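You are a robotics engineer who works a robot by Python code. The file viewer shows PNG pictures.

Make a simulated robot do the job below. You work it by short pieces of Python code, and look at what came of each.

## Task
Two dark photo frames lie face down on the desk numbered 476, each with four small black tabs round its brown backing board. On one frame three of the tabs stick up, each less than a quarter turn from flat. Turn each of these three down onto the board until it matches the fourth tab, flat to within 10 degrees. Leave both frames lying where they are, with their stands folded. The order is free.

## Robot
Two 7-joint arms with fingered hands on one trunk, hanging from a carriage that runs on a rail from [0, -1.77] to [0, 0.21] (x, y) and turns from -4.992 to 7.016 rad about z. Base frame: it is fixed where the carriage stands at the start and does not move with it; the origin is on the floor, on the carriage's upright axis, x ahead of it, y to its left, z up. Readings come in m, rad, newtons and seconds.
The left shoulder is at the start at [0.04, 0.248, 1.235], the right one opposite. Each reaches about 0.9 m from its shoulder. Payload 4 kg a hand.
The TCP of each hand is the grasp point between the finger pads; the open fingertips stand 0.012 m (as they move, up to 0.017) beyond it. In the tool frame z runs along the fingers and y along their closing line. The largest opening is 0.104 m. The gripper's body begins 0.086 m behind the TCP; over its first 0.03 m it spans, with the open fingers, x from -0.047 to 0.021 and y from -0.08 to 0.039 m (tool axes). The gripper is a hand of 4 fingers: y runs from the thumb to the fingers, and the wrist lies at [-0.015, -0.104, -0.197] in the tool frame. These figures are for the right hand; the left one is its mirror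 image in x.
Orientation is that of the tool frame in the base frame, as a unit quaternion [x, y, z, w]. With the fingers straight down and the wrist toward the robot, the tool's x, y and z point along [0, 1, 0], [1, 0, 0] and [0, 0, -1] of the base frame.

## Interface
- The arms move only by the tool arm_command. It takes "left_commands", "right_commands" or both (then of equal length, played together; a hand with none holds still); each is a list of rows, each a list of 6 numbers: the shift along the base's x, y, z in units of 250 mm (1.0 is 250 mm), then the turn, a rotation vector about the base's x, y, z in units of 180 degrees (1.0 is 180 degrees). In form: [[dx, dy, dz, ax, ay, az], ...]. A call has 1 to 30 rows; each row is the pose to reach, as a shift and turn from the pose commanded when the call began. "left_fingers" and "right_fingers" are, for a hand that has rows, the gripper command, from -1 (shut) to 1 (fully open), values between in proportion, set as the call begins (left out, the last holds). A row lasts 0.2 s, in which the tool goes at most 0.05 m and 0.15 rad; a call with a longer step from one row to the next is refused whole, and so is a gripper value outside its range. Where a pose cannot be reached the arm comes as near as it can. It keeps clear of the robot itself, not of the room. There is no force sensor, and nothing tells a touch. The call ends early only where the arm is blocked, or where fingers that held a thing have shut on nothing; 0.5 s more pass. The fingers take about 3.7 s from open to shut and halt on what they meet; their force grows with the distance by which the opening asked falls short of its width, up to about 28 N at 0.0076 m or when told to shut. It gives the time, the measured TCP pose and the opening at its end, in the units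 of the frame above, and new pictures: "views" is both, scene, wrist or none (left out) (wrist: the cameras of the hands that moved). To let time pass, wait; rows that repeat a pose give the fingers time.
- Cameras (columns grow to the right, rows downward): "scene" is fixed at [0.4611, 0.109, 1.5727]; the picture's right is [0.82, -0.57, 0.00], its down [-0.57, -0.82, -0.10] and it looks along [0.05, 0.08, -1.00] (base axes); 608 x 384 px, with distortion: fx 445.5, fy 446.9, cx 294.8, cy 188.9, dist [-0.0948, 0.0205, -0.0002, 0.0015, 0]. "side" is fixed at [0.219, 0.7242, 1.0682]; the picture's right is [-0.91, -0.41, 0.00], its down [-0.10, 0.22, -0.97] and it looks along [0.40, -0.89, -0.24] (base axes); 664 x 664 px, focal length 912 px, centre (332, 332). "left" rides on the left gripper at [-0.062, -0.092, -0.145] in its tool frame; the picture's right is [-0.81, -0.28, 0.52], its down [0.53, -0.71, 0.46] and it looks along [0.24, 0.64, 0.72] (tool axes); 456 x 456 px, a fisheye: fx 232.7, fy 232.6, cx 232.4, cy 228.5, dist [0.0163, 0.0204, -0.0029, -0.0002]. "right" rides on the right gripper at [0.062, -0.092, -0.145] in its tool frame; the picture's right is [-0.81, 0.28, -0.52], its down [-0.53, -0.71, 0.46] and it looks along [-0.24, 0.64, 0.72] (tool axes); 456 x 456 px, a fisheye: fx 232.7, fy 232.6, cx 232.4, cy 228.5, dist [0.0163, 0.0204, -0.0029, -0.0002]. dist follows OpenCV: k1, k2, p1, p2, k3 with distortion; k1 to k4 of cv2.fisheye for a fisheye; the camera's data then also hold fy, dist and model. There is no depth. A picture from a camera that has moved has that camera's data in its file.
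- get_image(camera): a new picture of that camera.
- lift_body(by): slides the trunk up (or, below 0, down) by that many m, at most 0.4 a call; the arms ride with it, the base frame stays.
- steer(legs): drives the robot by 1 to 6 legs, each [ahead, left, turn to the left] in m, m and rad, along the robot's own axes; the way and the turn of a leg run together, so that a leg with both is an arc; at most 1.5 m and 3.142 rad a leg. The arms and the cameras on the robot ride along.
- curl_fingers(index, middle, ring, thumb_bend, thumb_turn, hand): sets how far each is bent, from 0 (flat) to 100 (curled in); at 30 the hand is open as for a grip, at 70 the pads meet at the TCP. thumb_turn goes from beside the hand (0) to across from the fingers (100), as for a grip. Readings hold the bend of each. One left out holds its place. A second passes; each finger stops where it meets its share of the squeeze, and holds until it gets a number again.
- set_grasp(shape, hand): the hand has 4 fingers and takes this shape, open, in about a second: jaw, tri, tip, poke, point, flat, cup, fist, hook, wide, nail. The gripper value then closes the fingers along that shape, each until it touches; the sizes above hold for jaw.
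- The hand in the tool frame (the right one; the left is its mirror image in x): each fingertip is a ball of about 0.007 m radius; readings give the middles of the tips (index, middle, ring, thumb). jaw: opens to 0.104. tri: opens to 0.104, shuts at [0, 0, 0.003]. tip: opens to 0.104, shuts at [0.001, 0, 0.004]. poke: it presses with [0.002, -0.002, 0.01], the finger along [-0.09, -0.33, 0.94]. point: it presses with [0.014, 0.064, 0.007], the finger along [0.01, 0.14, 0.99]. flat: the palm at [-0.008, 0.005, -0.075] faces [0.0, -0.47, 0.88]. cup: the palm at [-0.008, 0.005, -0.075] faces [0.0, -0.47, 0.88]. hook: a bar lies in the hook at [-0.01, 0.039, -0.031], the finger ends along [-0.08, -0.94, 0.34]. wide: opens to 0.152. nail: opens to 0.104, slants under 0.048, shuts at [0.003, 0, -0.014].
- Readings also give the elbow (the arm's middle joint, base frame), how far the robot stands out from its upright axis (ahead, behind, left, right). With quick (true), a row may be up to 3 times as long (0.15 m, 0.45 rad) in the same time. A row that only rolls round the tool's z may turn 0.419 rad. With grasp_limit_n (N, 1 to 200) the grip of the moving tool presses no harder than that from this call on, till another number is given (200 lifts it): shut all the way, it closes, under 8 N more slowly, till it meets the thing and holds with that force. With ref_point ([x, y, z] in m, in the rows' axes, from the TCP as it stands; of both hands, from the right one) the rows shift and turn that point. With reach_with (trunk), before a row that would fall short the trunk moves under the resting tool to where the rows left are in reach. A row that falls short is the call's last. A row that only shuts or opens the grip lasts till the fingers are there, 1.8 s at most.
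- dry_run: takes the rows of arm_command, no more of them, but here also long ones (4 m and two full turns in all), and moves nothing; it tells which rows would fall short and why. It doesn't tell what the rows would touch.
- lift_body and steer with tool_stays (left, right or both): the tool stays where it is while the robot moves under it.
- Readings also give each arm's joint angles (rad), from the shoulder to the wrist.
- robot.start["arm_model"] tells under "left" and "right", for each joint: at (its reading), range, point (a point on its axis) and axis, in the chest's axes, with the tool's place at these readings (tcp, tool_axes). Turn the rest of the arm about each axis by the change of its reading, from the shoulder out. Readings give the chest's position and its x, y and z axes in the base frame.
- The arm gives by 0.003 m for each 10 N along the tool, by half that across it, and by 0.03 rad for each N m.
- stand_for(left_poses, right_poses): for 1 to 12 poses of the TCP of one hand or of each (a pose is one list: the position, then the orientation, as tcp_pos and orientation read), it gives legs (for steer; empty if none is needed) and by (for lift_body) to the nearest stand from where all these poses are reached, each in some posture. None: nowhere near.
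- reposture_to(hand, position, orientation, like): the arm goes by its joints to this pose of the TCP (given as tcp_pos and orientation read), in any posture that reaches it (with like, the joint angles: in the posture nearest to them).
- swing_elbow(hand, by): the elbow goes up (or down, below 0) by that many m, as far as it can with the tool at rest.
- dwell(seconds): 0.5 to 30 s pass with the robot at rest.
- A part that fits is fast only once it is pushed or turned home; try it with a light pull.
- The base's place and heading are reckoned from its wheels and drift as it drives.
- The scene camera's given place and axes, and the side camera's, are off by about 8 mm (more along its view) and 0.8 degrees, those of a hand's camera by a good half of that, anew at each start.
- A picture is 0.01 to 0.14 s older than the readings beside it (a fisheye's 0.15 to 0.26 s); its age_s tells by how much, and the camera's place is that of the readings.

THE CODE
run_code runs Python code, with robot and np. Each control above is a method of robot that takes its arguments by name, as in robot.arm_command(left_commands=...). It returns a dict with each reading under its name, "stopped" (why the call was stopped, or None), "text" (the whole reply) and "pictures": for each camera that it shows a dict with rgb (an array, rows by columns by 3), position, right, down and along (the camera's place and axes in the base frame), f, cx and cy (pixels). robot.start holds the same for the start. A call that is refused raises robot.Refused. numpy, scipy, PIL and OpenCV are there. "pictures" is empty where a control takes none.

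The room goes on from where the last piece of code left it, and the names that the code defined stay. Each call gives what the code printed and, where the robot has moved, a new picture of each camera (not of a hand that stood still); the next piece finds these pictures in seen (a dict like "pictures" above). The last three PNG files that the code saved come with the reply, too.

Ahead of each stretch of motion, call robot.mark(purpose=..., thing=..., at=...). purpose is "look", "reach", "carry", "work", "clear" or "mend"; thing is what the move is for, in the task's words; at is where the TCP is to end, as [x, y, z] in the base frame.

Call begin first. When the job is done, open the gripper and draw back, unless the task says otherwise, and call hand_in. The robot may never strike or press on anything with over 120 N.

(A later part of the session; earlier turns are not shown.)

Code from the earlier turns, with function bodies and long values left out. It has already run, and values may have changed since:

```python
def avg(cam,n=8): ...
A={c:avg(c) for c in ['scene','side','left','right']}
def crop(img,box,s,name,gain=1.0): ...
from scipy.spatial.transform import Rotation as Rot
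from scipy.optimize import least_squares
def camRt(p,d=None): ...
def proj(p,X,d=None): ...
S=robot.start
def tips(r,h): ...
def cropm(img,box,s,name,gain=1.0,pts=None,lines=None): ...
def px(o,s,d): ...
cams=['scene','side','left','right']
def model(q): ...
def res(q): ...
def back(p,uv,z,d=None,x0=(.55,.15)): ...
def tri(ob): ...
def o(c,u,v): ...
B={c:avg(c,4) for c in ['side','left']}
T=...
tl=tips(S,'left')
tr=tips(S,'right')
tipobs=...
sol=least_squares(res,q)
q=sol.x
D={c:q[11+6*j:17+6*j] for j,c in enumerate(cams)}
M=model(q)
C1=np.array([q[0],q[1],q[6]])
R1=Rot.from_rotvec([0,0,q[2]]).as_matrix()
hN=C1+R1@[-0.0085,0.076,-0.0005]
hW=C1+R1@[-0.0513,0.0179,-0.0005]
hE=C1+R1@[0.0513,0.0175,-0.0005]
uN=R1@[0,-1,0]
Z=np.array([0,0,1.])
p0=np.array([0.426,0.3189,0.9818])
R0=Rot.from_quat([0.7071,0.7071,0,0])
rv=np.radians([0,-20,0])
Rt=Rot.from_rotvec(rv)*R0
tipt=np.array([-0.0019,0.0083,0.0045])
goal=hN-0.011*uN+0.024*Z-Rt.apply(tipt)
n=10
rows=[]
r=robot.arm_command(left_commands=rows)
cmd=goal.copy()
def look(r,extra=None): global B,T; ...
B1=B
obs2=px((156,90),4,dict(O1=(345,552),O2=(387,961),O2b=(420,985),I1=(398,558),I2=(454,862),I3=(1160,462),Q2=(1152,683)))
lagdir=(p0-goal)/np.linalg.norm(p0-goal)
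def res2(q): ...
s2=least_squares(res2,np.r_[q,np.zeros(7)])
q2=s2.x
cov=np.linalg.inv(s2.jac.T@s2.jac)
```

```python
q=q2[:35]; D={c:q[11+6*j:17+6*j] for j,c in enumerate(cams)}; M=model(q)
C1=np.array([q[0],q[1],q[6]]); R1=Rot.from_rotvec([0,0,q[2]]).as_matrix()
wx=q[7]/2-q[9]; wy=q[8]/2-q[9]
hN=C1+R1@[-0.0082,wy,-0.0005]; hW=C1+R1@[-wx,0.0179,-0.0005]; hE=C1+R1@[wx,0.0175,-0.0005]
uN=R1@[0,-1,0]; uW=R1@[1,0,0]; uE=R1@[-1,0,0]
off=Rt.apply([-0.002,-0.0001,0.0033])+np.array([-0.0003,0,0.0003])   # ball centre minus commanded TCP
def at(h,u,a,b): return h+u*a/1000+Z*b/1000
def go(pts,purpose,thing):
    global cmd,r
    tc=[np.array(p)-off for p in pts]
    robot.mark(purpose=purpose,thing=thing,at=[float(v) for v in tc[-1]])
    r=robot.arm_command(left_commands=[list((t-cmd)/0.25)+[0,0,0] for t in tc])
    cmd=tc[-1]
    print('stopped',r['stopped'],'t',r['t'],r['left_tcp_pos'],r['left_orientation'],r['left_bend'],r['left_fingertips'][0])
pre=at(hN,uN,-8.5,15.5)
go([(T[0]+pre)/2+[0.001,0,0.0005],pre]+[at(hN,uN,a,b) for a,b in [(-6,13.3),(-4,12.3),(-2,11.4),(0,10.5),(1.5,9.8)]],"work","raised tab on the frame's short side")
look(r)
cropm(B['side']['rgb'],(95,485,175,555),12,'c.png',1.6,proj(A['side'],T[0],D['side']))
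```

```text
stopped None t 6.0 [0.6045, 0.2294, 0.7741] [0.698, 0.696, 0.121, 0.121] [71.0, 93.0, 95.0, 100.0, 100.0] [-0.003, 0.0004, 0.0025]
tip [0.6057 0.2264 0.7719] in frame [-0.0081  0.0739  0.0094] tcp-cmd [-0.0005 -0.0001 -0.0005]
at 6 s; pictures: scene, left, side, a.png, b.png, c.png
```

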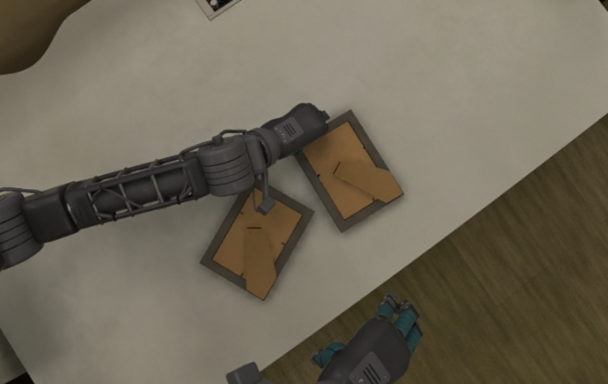

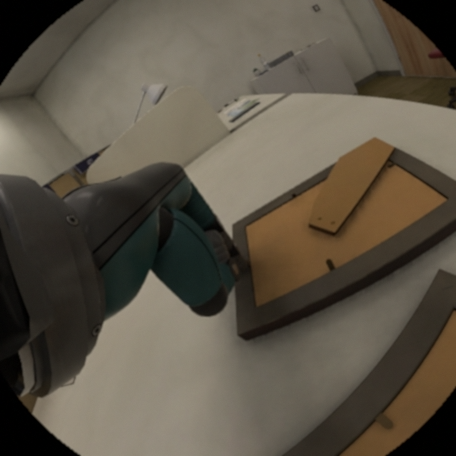

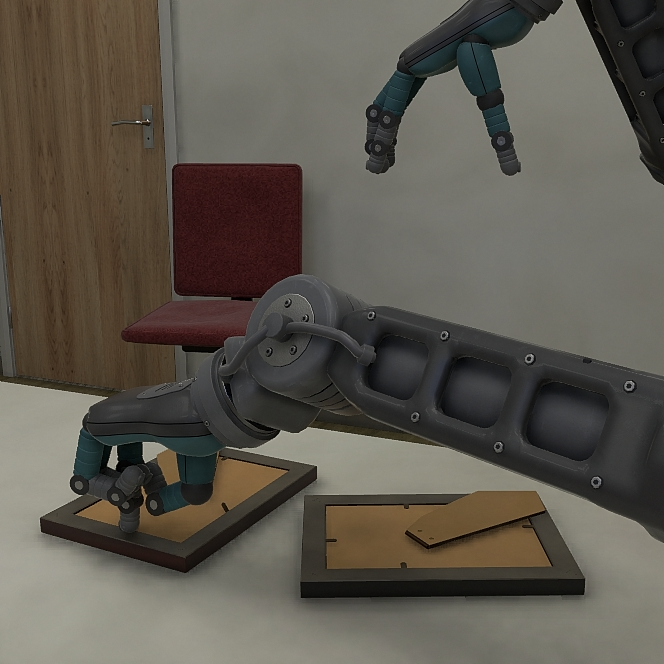

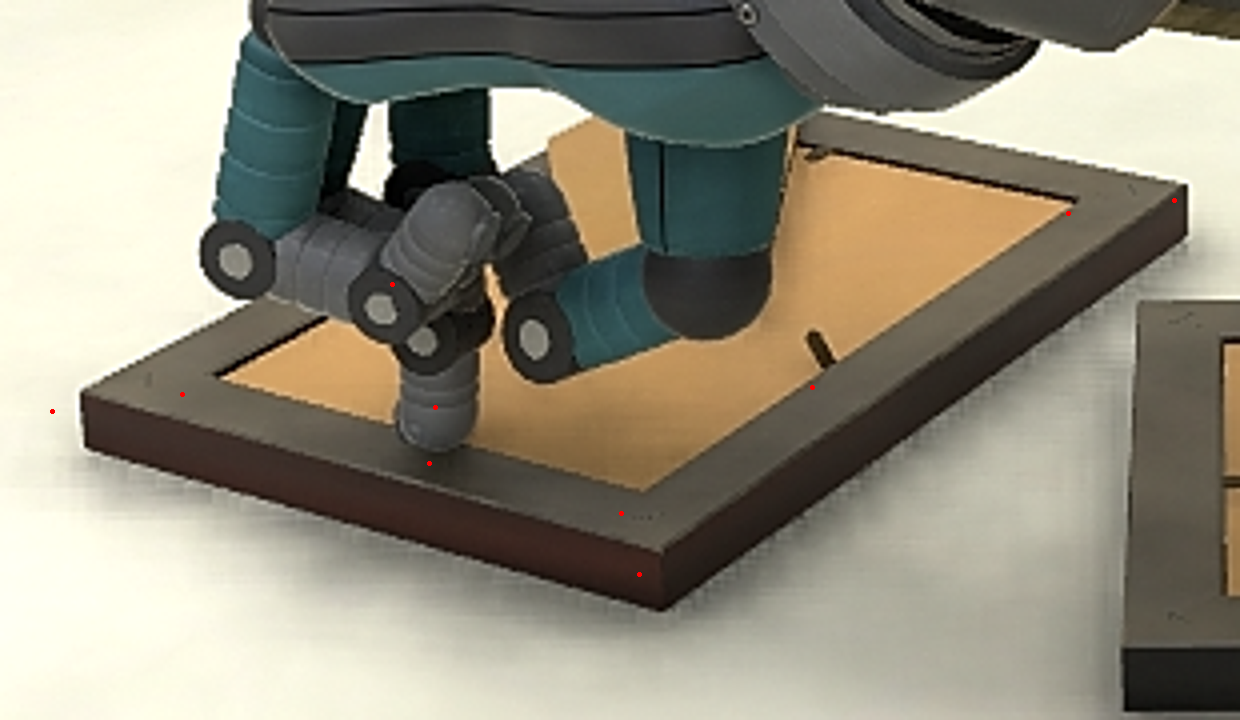

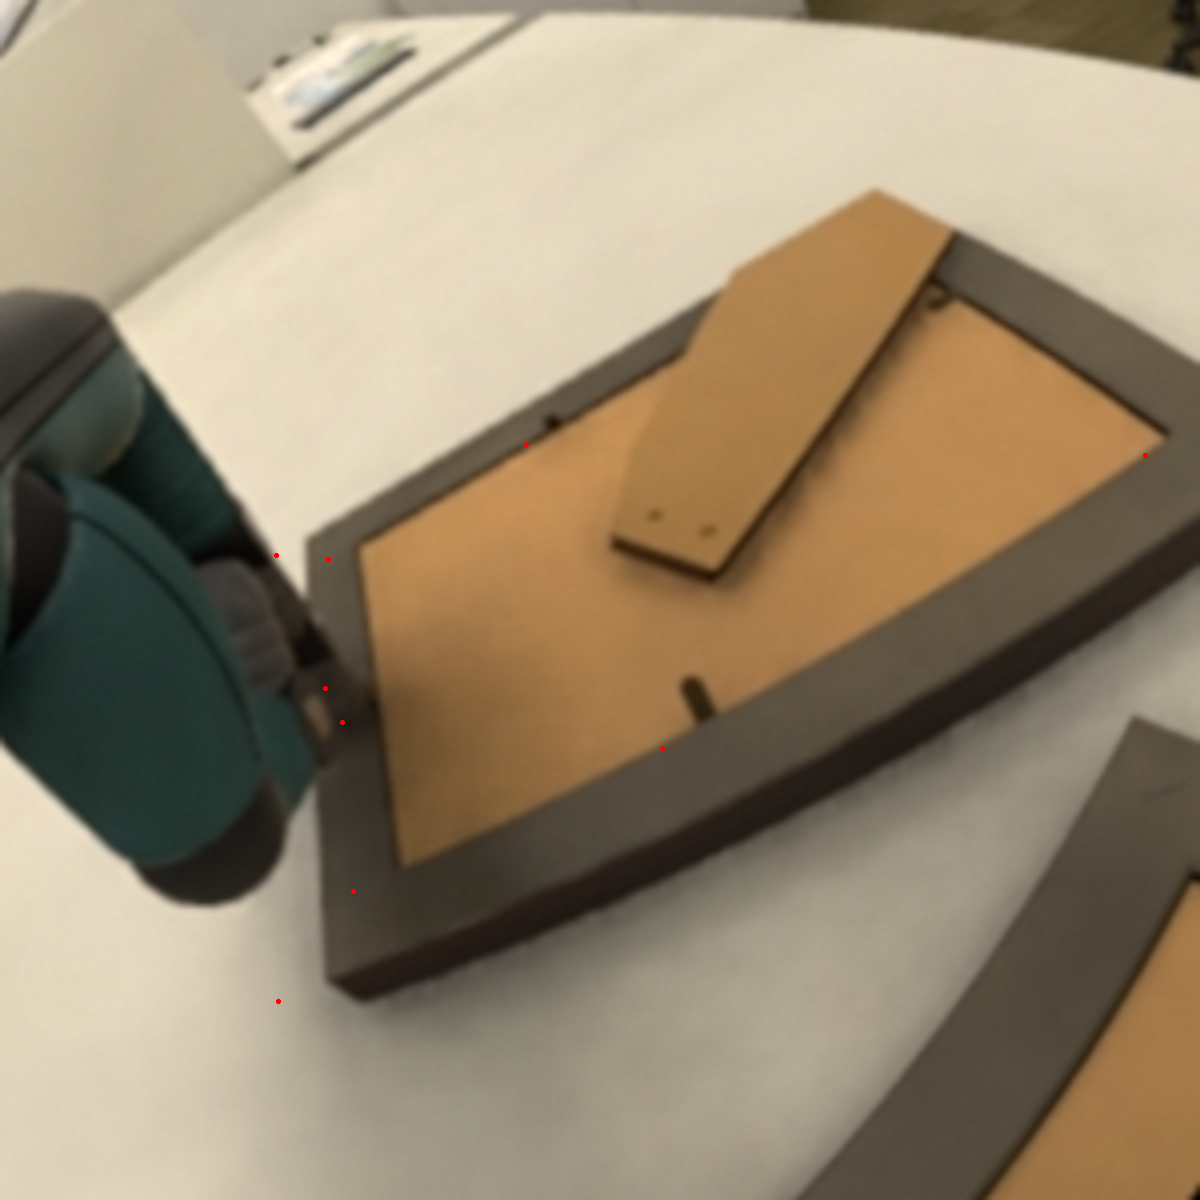

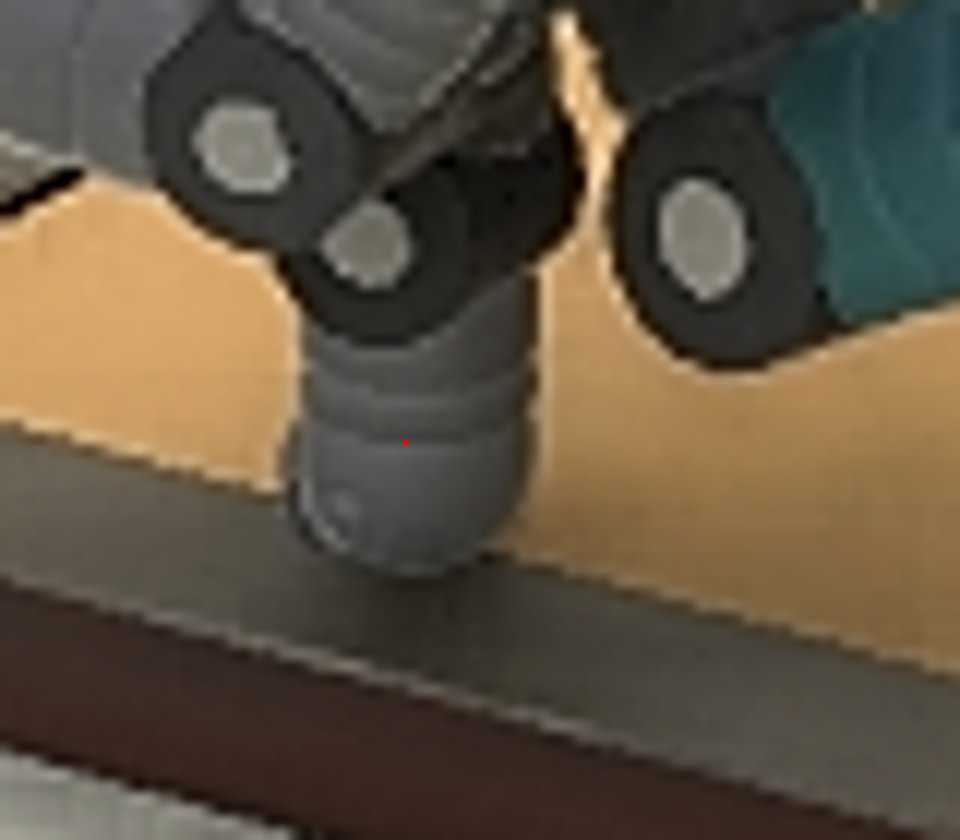

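```python
def fitframe(ob,box=(20,420),s=4):
    o_=px(box,s,ob); ks=list(o_)
    def f(x):
        qq=q.copy(); qq[:3]=x; MM=model(qq)
        return (proj(A['side'],np.array([MM[k] for k in ks]),D['side'])-np.array([o_[k] for k in ks])).ravel()
    s_=least_squares(f,q[:3]); print('pose',s_.x,'moved',s_.x-q[:3],'res',s_.fun.round(1)); return s_.x
xs=fitframe(dict(O1=(53,412),O2=(640,574),O3=(1176,200),I1=(185,394),I2=(624,514),I3=(1067,213)))
x=fitframe(dict(O1=(80,392),O2=(663,551),O3=(1188,185),I1=(211,375),I2=(645,492),I3=(1081,199)))
Cn=np.r_[x[:2],q[6]]; Rn=Rot.from_rotvec([0,0,x[2]]).as_matrix()
print('tip in frame',(T[0]-Cn)@Rn,wy)
print('desk edge',back(A['scene'],(300,343),0.751,D['scene']),back(A['scene'],(500,195),0.751,D['scene']))
RtR=Rot.from_rotvec([0,0,np.radians(35)])*Rt
rvR=(RtR*R0.inv()).as_rotvec()
offR=RtR.apply([0.002,-0.0001,0.0033])
pR0=np.array(r['right_tcp_pos'])
ballR=Cn+Rn@[-0.0082,-q[8]/2-0.007-0.008,0.010]
goalR=ballR-offR
n=11; rowsR=[]
for i in range(1,n+1):
    s=i/n; e=0.5-0.5*np.cos(np.pi*s); er=0.5-0.5*np.cos(np.pi*min(1,s*1.15))
    rowsR.append(list((goalR-pR0)*e/0.25)+list(rvR*er/np.pi))
    pc=pR0+(goalR-pR0)*e+(Rot.from_rotvec(rvR*er)*R0).apply([0.062,-0.092,-0.145])
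    print(pc,np.linalg.norm(pc-B['left']['position']).round(3))
print(goalR,robot.dry_run(right_commands=rowsR)['text'])
cropm(B['right']['rgb'],(40,140,140,220),10,'a.png',2)
cropm(B['left']['rgb'],(215,235,285,305),12,'b.png',2.8)
```

```text
pose [ 0.6084  0.1521 -0.0704] moved [-0.0001 -0.      0.0011] res [ 0.2 -0.1  0.3  0.1 -0.2  0.  -0.4  0.2 -0.3 -0.2  0.5 -0. ]
pose [ 0.6095  0.1435 -0.0707] moved [ 0.0009 -0.0086  0.0007] res [ 0.2  0.   0.1  0.  -0.1  0.1 -0.6  0.2 -0.1 -0.2  0.4 -0.3]
tip in frame [-0.0096  0.0824  0.0094] 0.07645784880957418
desk edge [ 0.3569 -0.0632  0.751 ] [ 0.8228 -0.0639  0.751 ]
[0.3668 0.026  1.1577] 0.329
[0.3684 0.0244 1.1413] 0.315
[0.3717 0.0214 1.115 ] 0.294
[0.3776 0.0172 1.0808] 0.268
[0.3865 0.0121 1.0412] 0.239
[0.3982 0.0071 0.9996] 0.213
[0.4115 0.0032 0.9598] 0.192
[0.4249 0.0013 0.9256] 0.179
[0.4363 0.0022 0.9001] 0.17
[0.4442 0.0055 0.8853] 0.165
[0.4469 0.0069 0.8804] 0.163
[0.5939 0.0342 0.7756] every row is in reach
right fingertips at the last pose, as now bent (base frame): [[0.636, 0.071, 0.792], [0.647, 0.058, 0.791], [0.655, 0.043, 0.795], [0.549, 0.003, 0.753]]
at 6 s; pictures: scene, side, a.png, b.png
```

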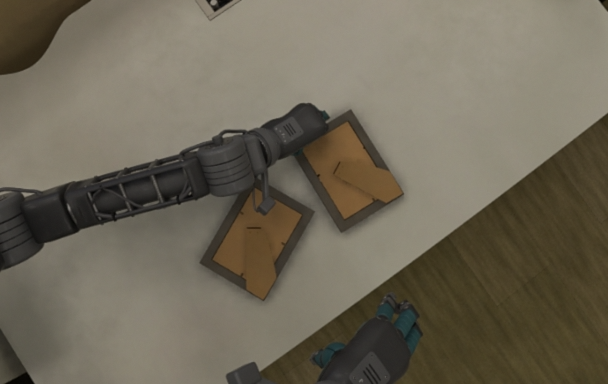

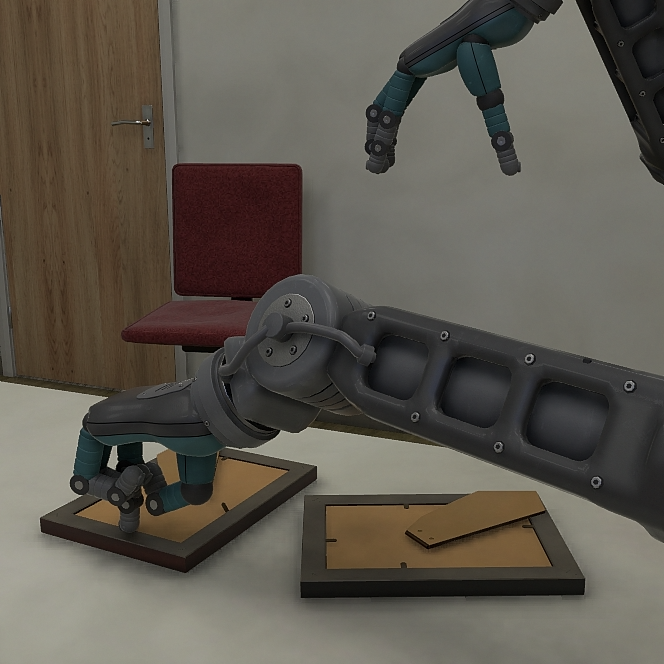

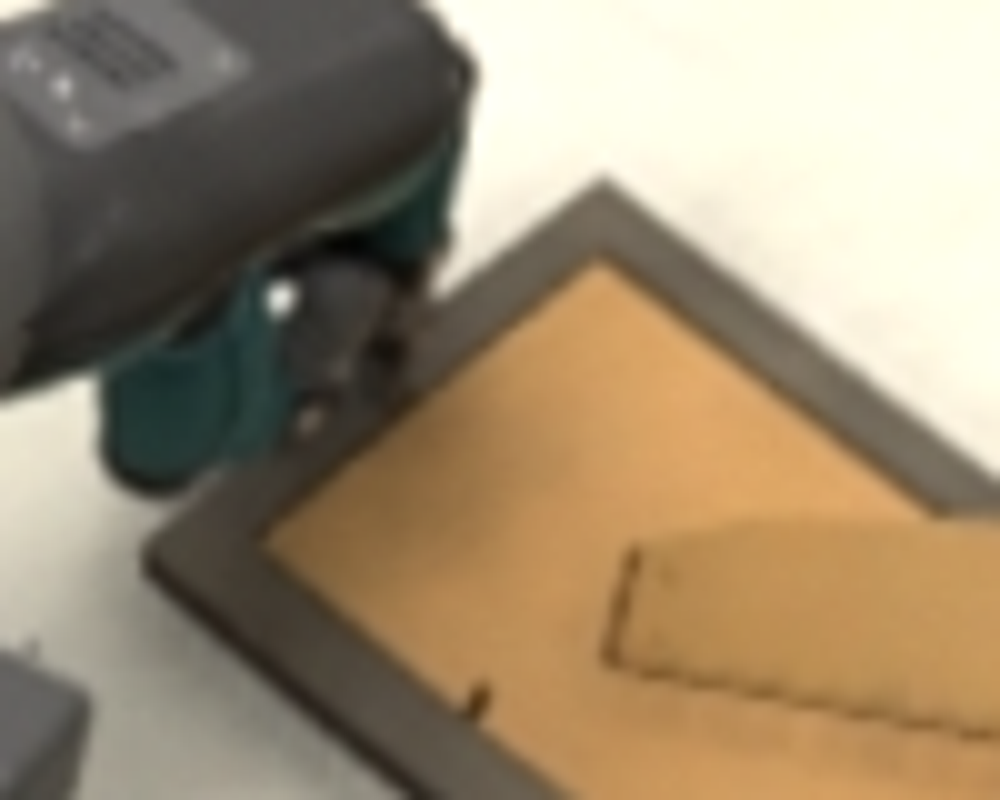

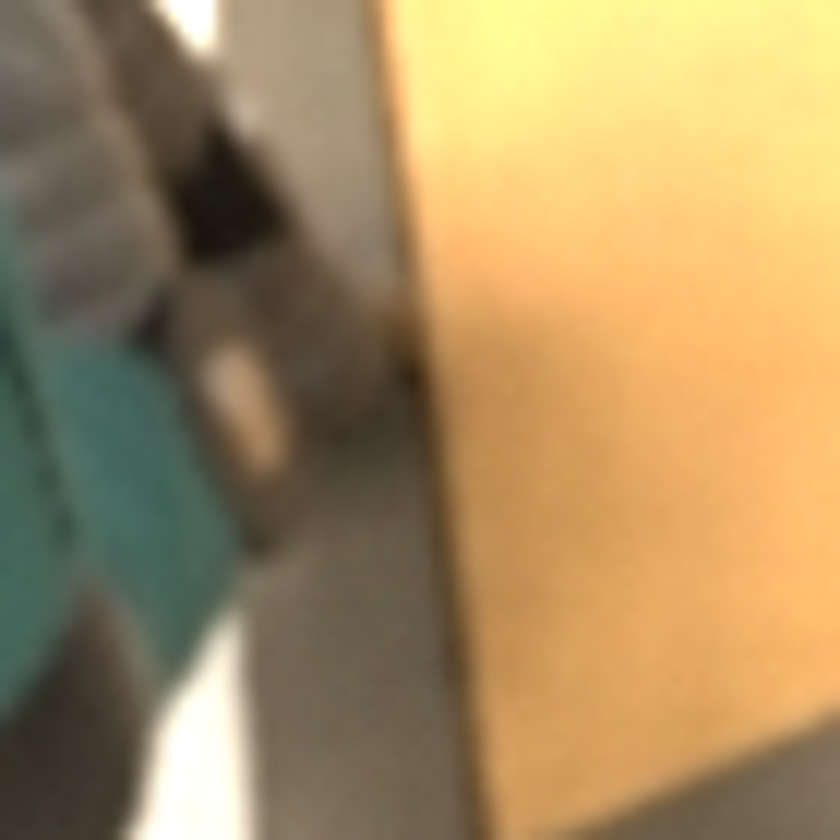

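```python
robot.mark(purpose="reach",thing="photo frame's far short edge, to steady it",at=[float(v) for v in goalR])
robot.set_grasp(shape='poke',hand='right')
r=robot.arm_command(right_commands=rowsR); print(r['text'])
cmdR=goalR.copy()
def setframe(x):
    global Cn,Rn,Mn,hN,hW,hE,uN,uW,uE
    Cn=np.r_[x[:2],q[6]]; Rn=Rot.from_rotvec([0,0,x[2]]).as_matrix(); qq=q.copy(); qq[:3]=x; Mn=model(qq)
    hN=Cn+Rn@[-0.0082,wy,-0.0005]; hW=Cn+Rn@[-wx,0.0179,-0.0005]; hE=Cn+Rn@[wx,0.0175,-0.0005]
    uN=Rn@[0,-1,0]; uW=Rn@[1,0,0]; uE=Rn@[-1,0,0]
setframe(x)
def look(r):
    global B,T,TR
    B={c:avg(c,4) for c in ['side','left','scene','right']}
    T=tips(r,'left'); TR=tips(r,'right')
    print('L tip in frame',(T[0]-Cn)@Rn,'tcp-cmd',np.array(r['left_tcp_pos'])-cmd)
    print('R tip in frame',(TR[0]-Cn)@Rn,'tcp-cmd',np.array(r['right_tcp_pos'])-cmdR)
    pts=np.array([T[0],TR[0]]+[Mn[k] for k in ['O1','O2','O3','I1','I2','I3']])
    cropm(B['side']['rgb'],(20,420,330,600),4,'a.png',1.6,proj(B['side'],pts,D['side']))
    cropm(B['left']['rgb'],(156,90,456,390),4,'b.png',1.5,proj(B['left'],pts,D['left']))
    cropm(B['right']['rgb'],(0,90,300,390),4,'c.png',1.5,proj(B['right'],pts,D['right']))
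look(r)
```

```text
t: 10.2
left_tcp_pos: [0.6052, 0.229, 0.775]
left_orientation: [0.698, 0.695, 0.12, 0.125]
left_width: 0.0
left_shape: poke
left_bend: [71.0, 93.0, 95.0, 100.0, 100.0]
left_fingertips: [[-0.0026, 0.0013, 0.0025], [0.0089, -0.0043, -0.0471], [0.0248, -0.0073, -0.0549], [-0.0063, -0.0029, -0.0413]]
left_joint angles: [0.122, 0.384, -0.363, 1.644, -0.066, -0.71, 0.572]
left_elbow: [0.1065, 0.3612, 0.9349]
right_tcp_pos: [0.5942, 0.0348, 0.7764]
right_orientation: [0.456, 0.873, 0.151, 0.079]
right_width: 0.0
right_shape: poke
right_bend: [71.0, 93.0, 95.0, 100.0, 100.0]
right_fingertips: [[0.0016, 0.0001, 0.0027], [-0.0093, -0.0034, -0.0469], [-0.0251, -0.0067, -0.0557], [0.0057, -0.0034, -0.0408]]
right_joint angles: [0.494, 0.26, -0.902, 1.405, 0.267, -0.578, 0.325]
right_elbow: [0.2057, -0.3071, 0.9611]
right joints allow a turn about the tool's z of: [0.698, -0.349]
trunk travel left (down, up): [-0.357, 0.406]
robot x, y, heading: [0.0032, 0.003, 0.002]
stands out: [0.637, 0.094, 0.434, 0.389]
chest position: [-0.0003, 0.0005, 1.2342]
chest axes: [[1.0, 0.0, 0.0001], [0.0, 1.0, 0.0001], [-0.0001, -0.0001, 1.0]]
L tip in frame [-0.008   0.0825  0.0107] tcp-cmd [ 0.0002 -0.0005  0.0004]
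R tip in frame [-0.0078 -0.1076  0.0115] tcp-cmd [0.0003 0.0006 0.0008]
at 10 s; pictures: scene, right, side, a.png, b.png, c.png
```

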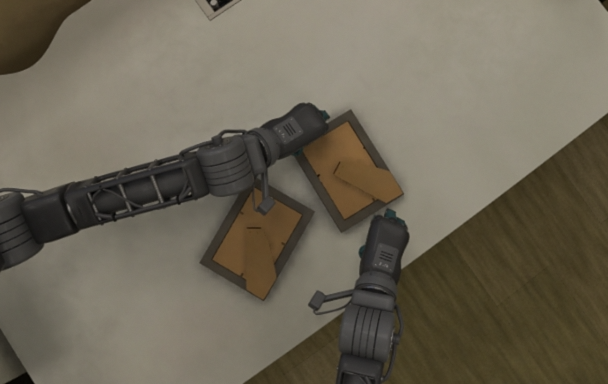

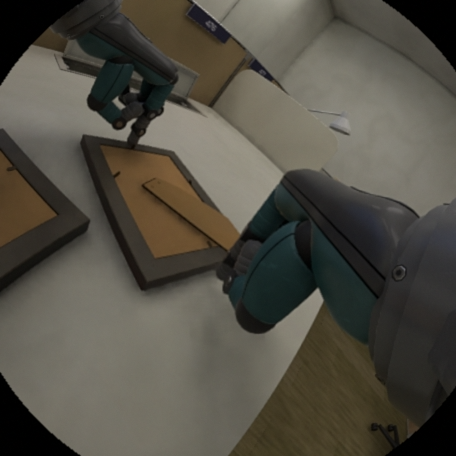

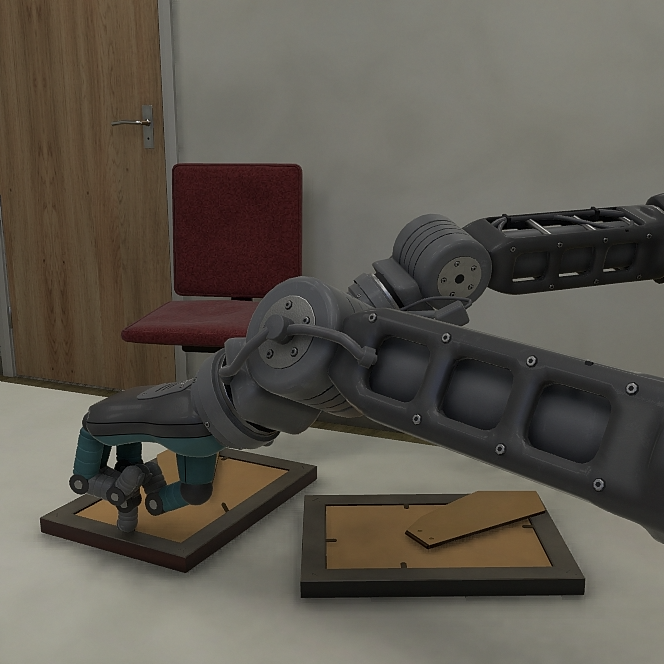

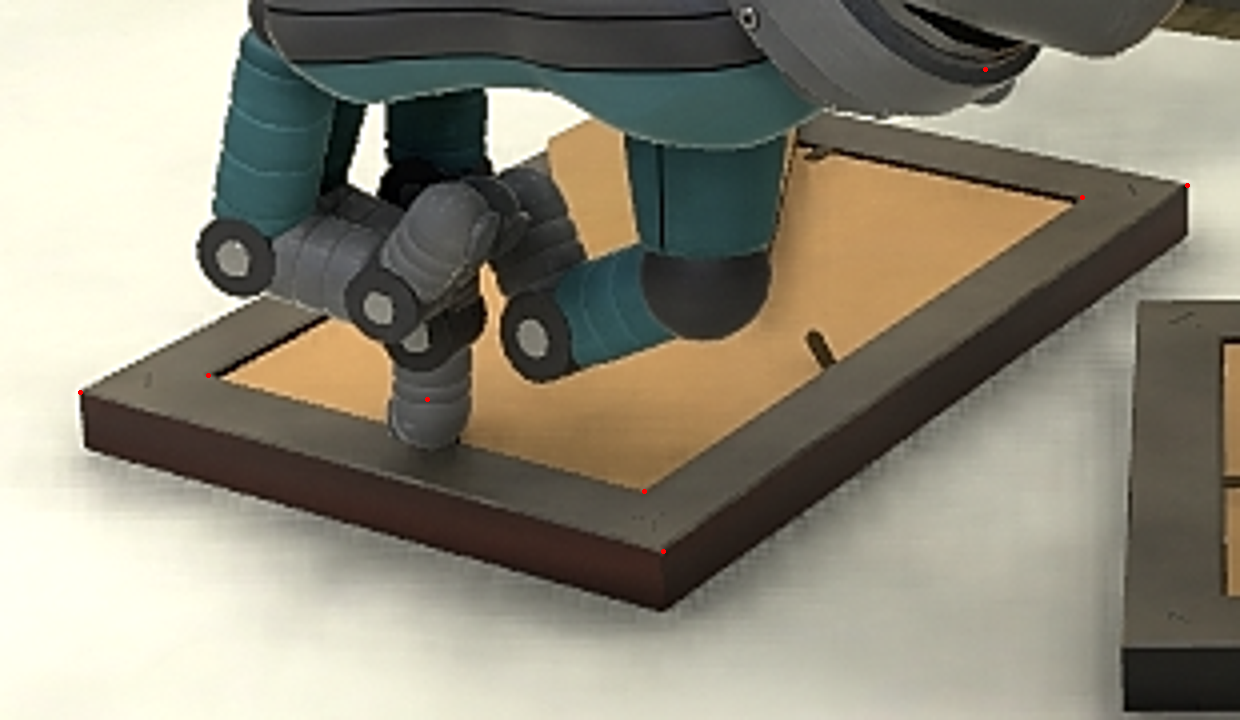

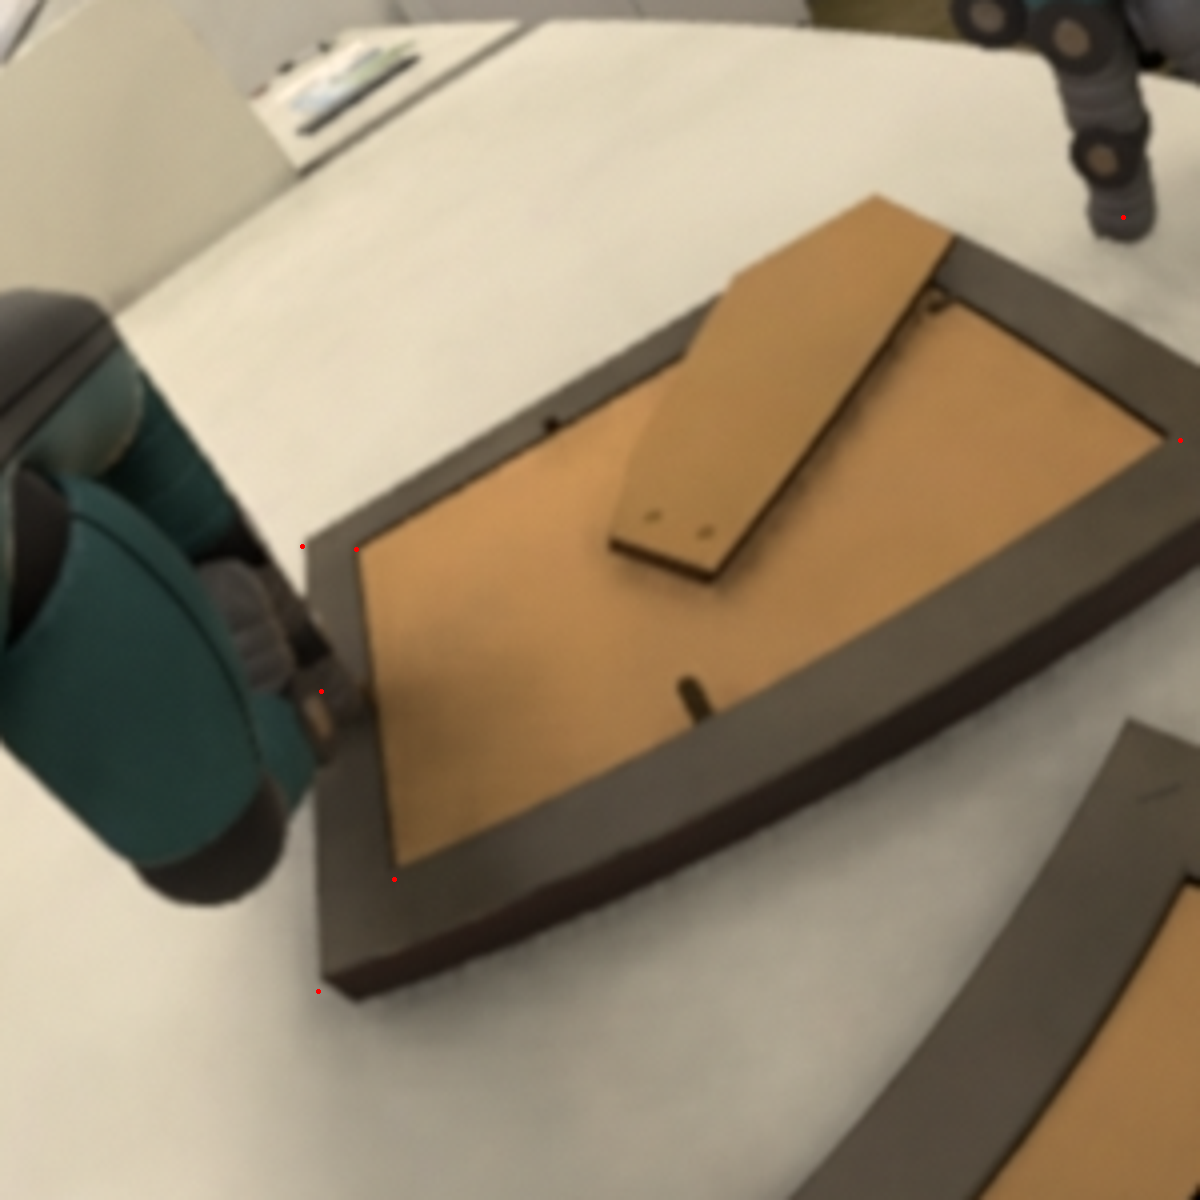

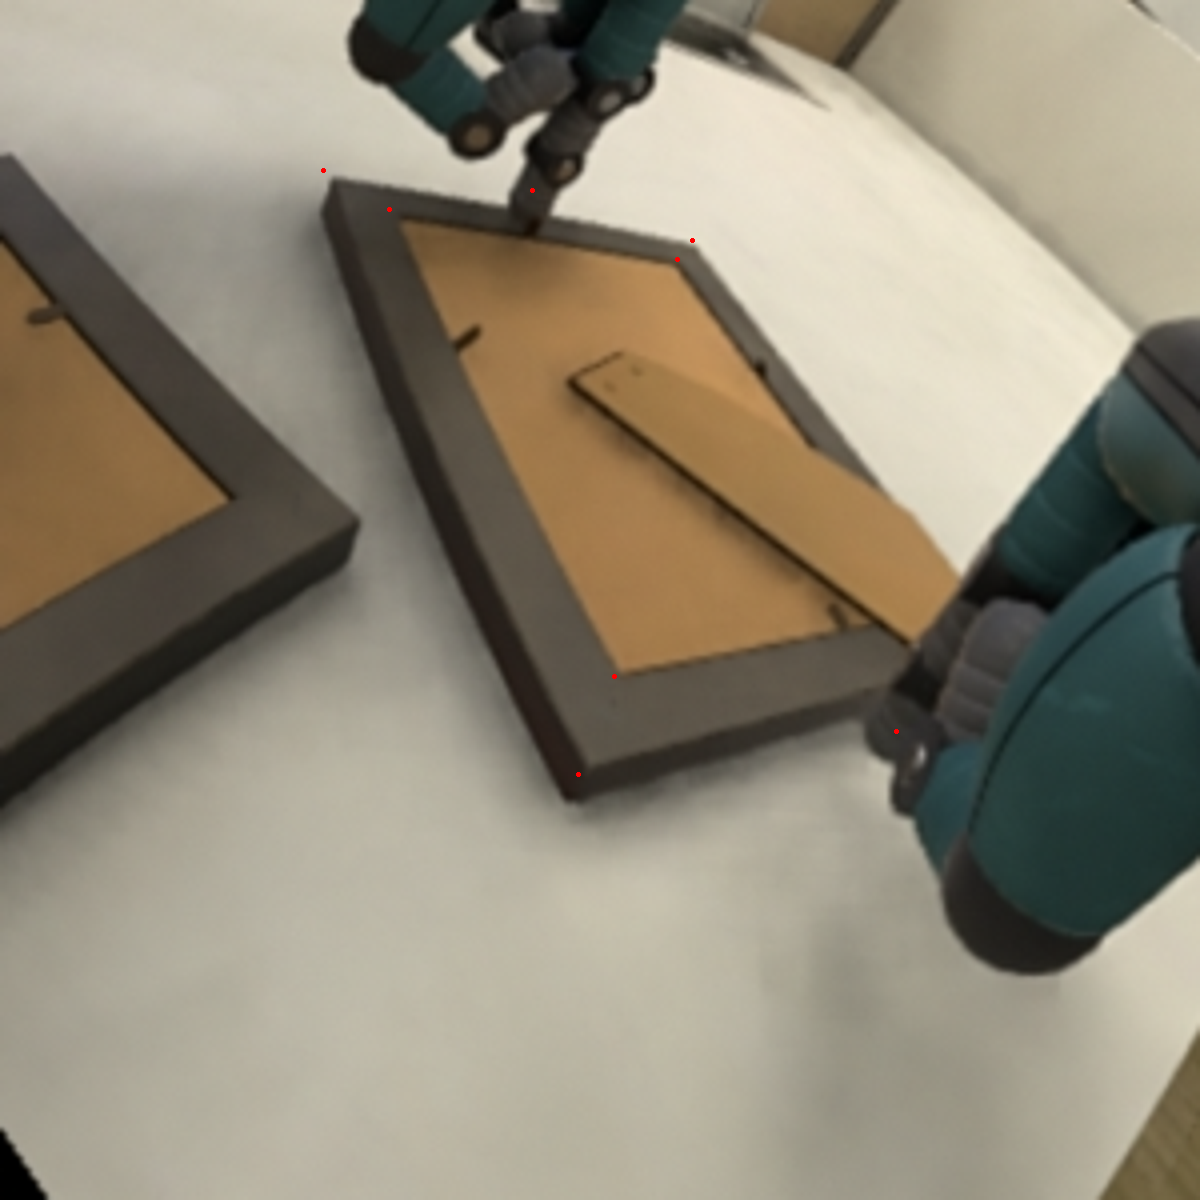

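```python
B2=B; r2=r; T2=T.copy(); TR2=TR.copy()
o3={'side':px((20,420),4,dict(O1=(80,392),O2=(663,551),O3=(1188,185),I1=(211,375),I2=(645,492),I3=(1081,199),TL=(431,409))),
    'left':px((156,90),4,dict(O1=(305,542),O2=(321,975),O2b=(358,1003),I1=(355,547),I2=(397,868),I3=(1170,438),Q2=(1130,716),J2=(1186,874),TR=(1123,211),TL=(328,693))),
    'right':px((0,90),4,dict(O1=(697,247),O2=(332,178),O3=(587,767),O3b=(568,803),I1=(680,263),I2=(398,217),I3=(620,675),Q2=(361,520),Q2b=(350,562),J2=(237,498),Q1=(11,152),TL=(530,198),TR=(897,729)))}
lagR=(pR0-goalR)/np.linalg.norm(pR0-goalR)
def res3(v,show=False):
    r_=list(res2(v[:42])); qq=v[:35].copy(); qq[:3]=v[42:45]; MM=model(qq)
    MM['TL']=T2[0]+v[45:48]; MM['TR']=TR2[0]+v[51:54]
    for c,j in [('side',1),('left',2),('right',3)]:
        p=dict(B2[c]); d=v[11+6*j:17+6*j].copy(); M_=dict(MM)
        if c=='left': p['position']=p['position']+v[45:48]; d[3:]+=v[48:51]; M_['TR']=MM['TR']+lagR*v[57]
        if c=='right': p['position']=p['position']+v[51:54]+lagR*v[57]; d[3:]+=v[54:57]; M_['TR']=MM['TR']+lagR*v[57]
        ks=list(o3[c]); w=np.array([[1.0] if k[0]=='T' else [0.5] for k in ks])
        e=proj(p,np.array([M_[k] for k in ks]),d)-np.array([o3[c][k] for k in ks])
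        if show: print(c,dict(zip(ks,e.round(1).tolist())))
        r_+=list((e/w).ravel())
    r_+=list(v[45:48]/.0007)+list(v[48:51]/.003)+list(v[51:54]/.0007)+list(v[54:57]/.003)+[v[57]/.002]
    return np.array(r_)
s3=least_squares(res3,np.r_[q2,x,np.zeros(13)]); v=s3.x; cov=np.linalg.inv(s3.jac.T@s3.jac)
print(v[:11],np.sqrt(np.diag(cov))[:11],v[11:35].reshape(4,6),v[35:42],v[42:45],v[45:],2*s3.cost,len(s3.fun),sep='\n'); _=res3(v,True)
```

```text
[ 0.6092  0.1519 -0.0708  0.4054  0.1379 -1.1396  0.7625  0.1365  0.186   0.0165  0.0114]
[0.0005 0.0005 0.002  0.0005 0.0005 0.0019 0.0005 0.0003 0.0004 0.0001 0.0001]
[[ 0.0031 -0.0009 -0.0054  0.0013  0.0049  0.0121]
 [-0.0008  0.0054  0.0035 -0.0015 -0.0004  0.0062]
 [-0.0011  0.0038 -0.0075 -0.0056 -0.0001 -0.0072]
 [ 0.0035 -0.0002 -0.0005 -0.0016  0.0057 -0.0055]]
[ 0.002   0.0001  0.0005  0.0002  0.0013 -0.0011  0.    ]
[ 0.6101  0.1434 -0.0713]
[-0.0012  0.0005 -0.0003 -0.0001  0.0004 -0.0009 -0.0006 -0.0002 -0.0001 -0.0005 -0.002  -0.      0.0023]
135.6295340238505
250
side {'O1': [0.0, -0.0], 'O2': [-0.2, 0.0], 'O3': [-0.1, 0.2], 'I1': [-0.7, 0.2], 'I2': [-0.3, -0.2], 'I3': [0.4, -0.1], 'TL': [0.8, -1.0]}
left {'O1': [-0.1, -0.2], 'O2': [-0.0, 1.0], 'O2b': [-0.3, 0.2], 'I1': [0.7, -0.6], 'I2': [-0.2, 0.0], 'I3': [0.2, -0.5], 'Q2': [-0.4, 0.7], 'J2': [0.1, -0.6], 'TR': [0.6, -0.3], 'TL': [-1.0, -0.4]}
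right {'O1': [-0.4, -0.3], 'O2': [0.0, -0.2], 'O3': [0.4, 0.6], 'O3b': [-0.5, -0.0], 'I1': [0.1, 0.5], 'I2': [-0.1, -0.3], 'I3': [0.5, -0.0], 'Q2': [0.1, -0.2], 'Q2b': [-0.4, -0.2], 'J2': [-0.2, -0.0], 'Q1': [0.1, 0.3], 'TL': [0.4, -0.4], 'TR': [0.1, -0.0]}
at 10 s; pictures: none, as the robot has not moved
```

```python
q=v[:35].copy(); D={c:q[11+6*j:17+6*j] for j,c in enumerate(cams)}; M=model(q)
C1=np.array([q[0],q[1],q[6]]); R1=Rot.from_rotvec([0,0,q[2]]).as_matrix()
setframe(v[42:45])
offR=RtR.apply([0.002,-0.0001,0.003])+np.array([-0.0003,0,0.0004])
def goR(pts,purpose,thing):
    global cmdR,r
    tc=[np.array(p)-offR for p in pts]
    robot.mark(purpose=purpose,thing=thing,at=[float(v) for v in tc[-1]])
    r=robot.arm_command(right_commands=[list((t-cmdR)/0.25)+[0,0,0] for t in tc])
    cmdR=tc[-1]
    print('stopped',r['stopped'],'t',r['t'],r['right_tcp_pos'],r['right_bend'],r['right_fingertips'][0],r['left_tcp_pos'],r['left_bend'],r['left_fingertips'][0])
c0=Cn+Rn@[-0.0075,-q[8]/2-0.007,-0.0015]; c1=C1+R1@[-0.0075,-q[8]/2-0.007,-0.0015]
pts=[c0+uN*0.006+Z*0.005,c0+uN*0.003+Z*0.0005,c0]+[c0+(c1-c0)*s for s in (0.2,0.4,0.6,0.8,1.0)]
goR(pts,"mend","photo frame, back to its place against the finger at the tab")
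setframe(q[:3]); look(r)
```

```text
stopped None t 12.2 [0.5954, 0.0501, 0.7614] [71.0, 93.0, 95.0, 100.0, 100.0] [0.0031, -0.0017, 0.0017] [0.606, 0.2301, 0.7757] [71.0, 93.0, 95.0, 100.0, 100.0] [-0.0026, 0.0013, 0.0025]
L tip in frame [-0.0064  0.0753  0.0113] tcp-cmd [0.001  0.0006 0.0011]
R tip in frame [-0.0093 -0.1008 -0.0033] tcp-cmd [ 0.0001 -0.0004 -0.0021]
at 14 s; pictures: scene, right, side, a.png, b.png, c.png
```

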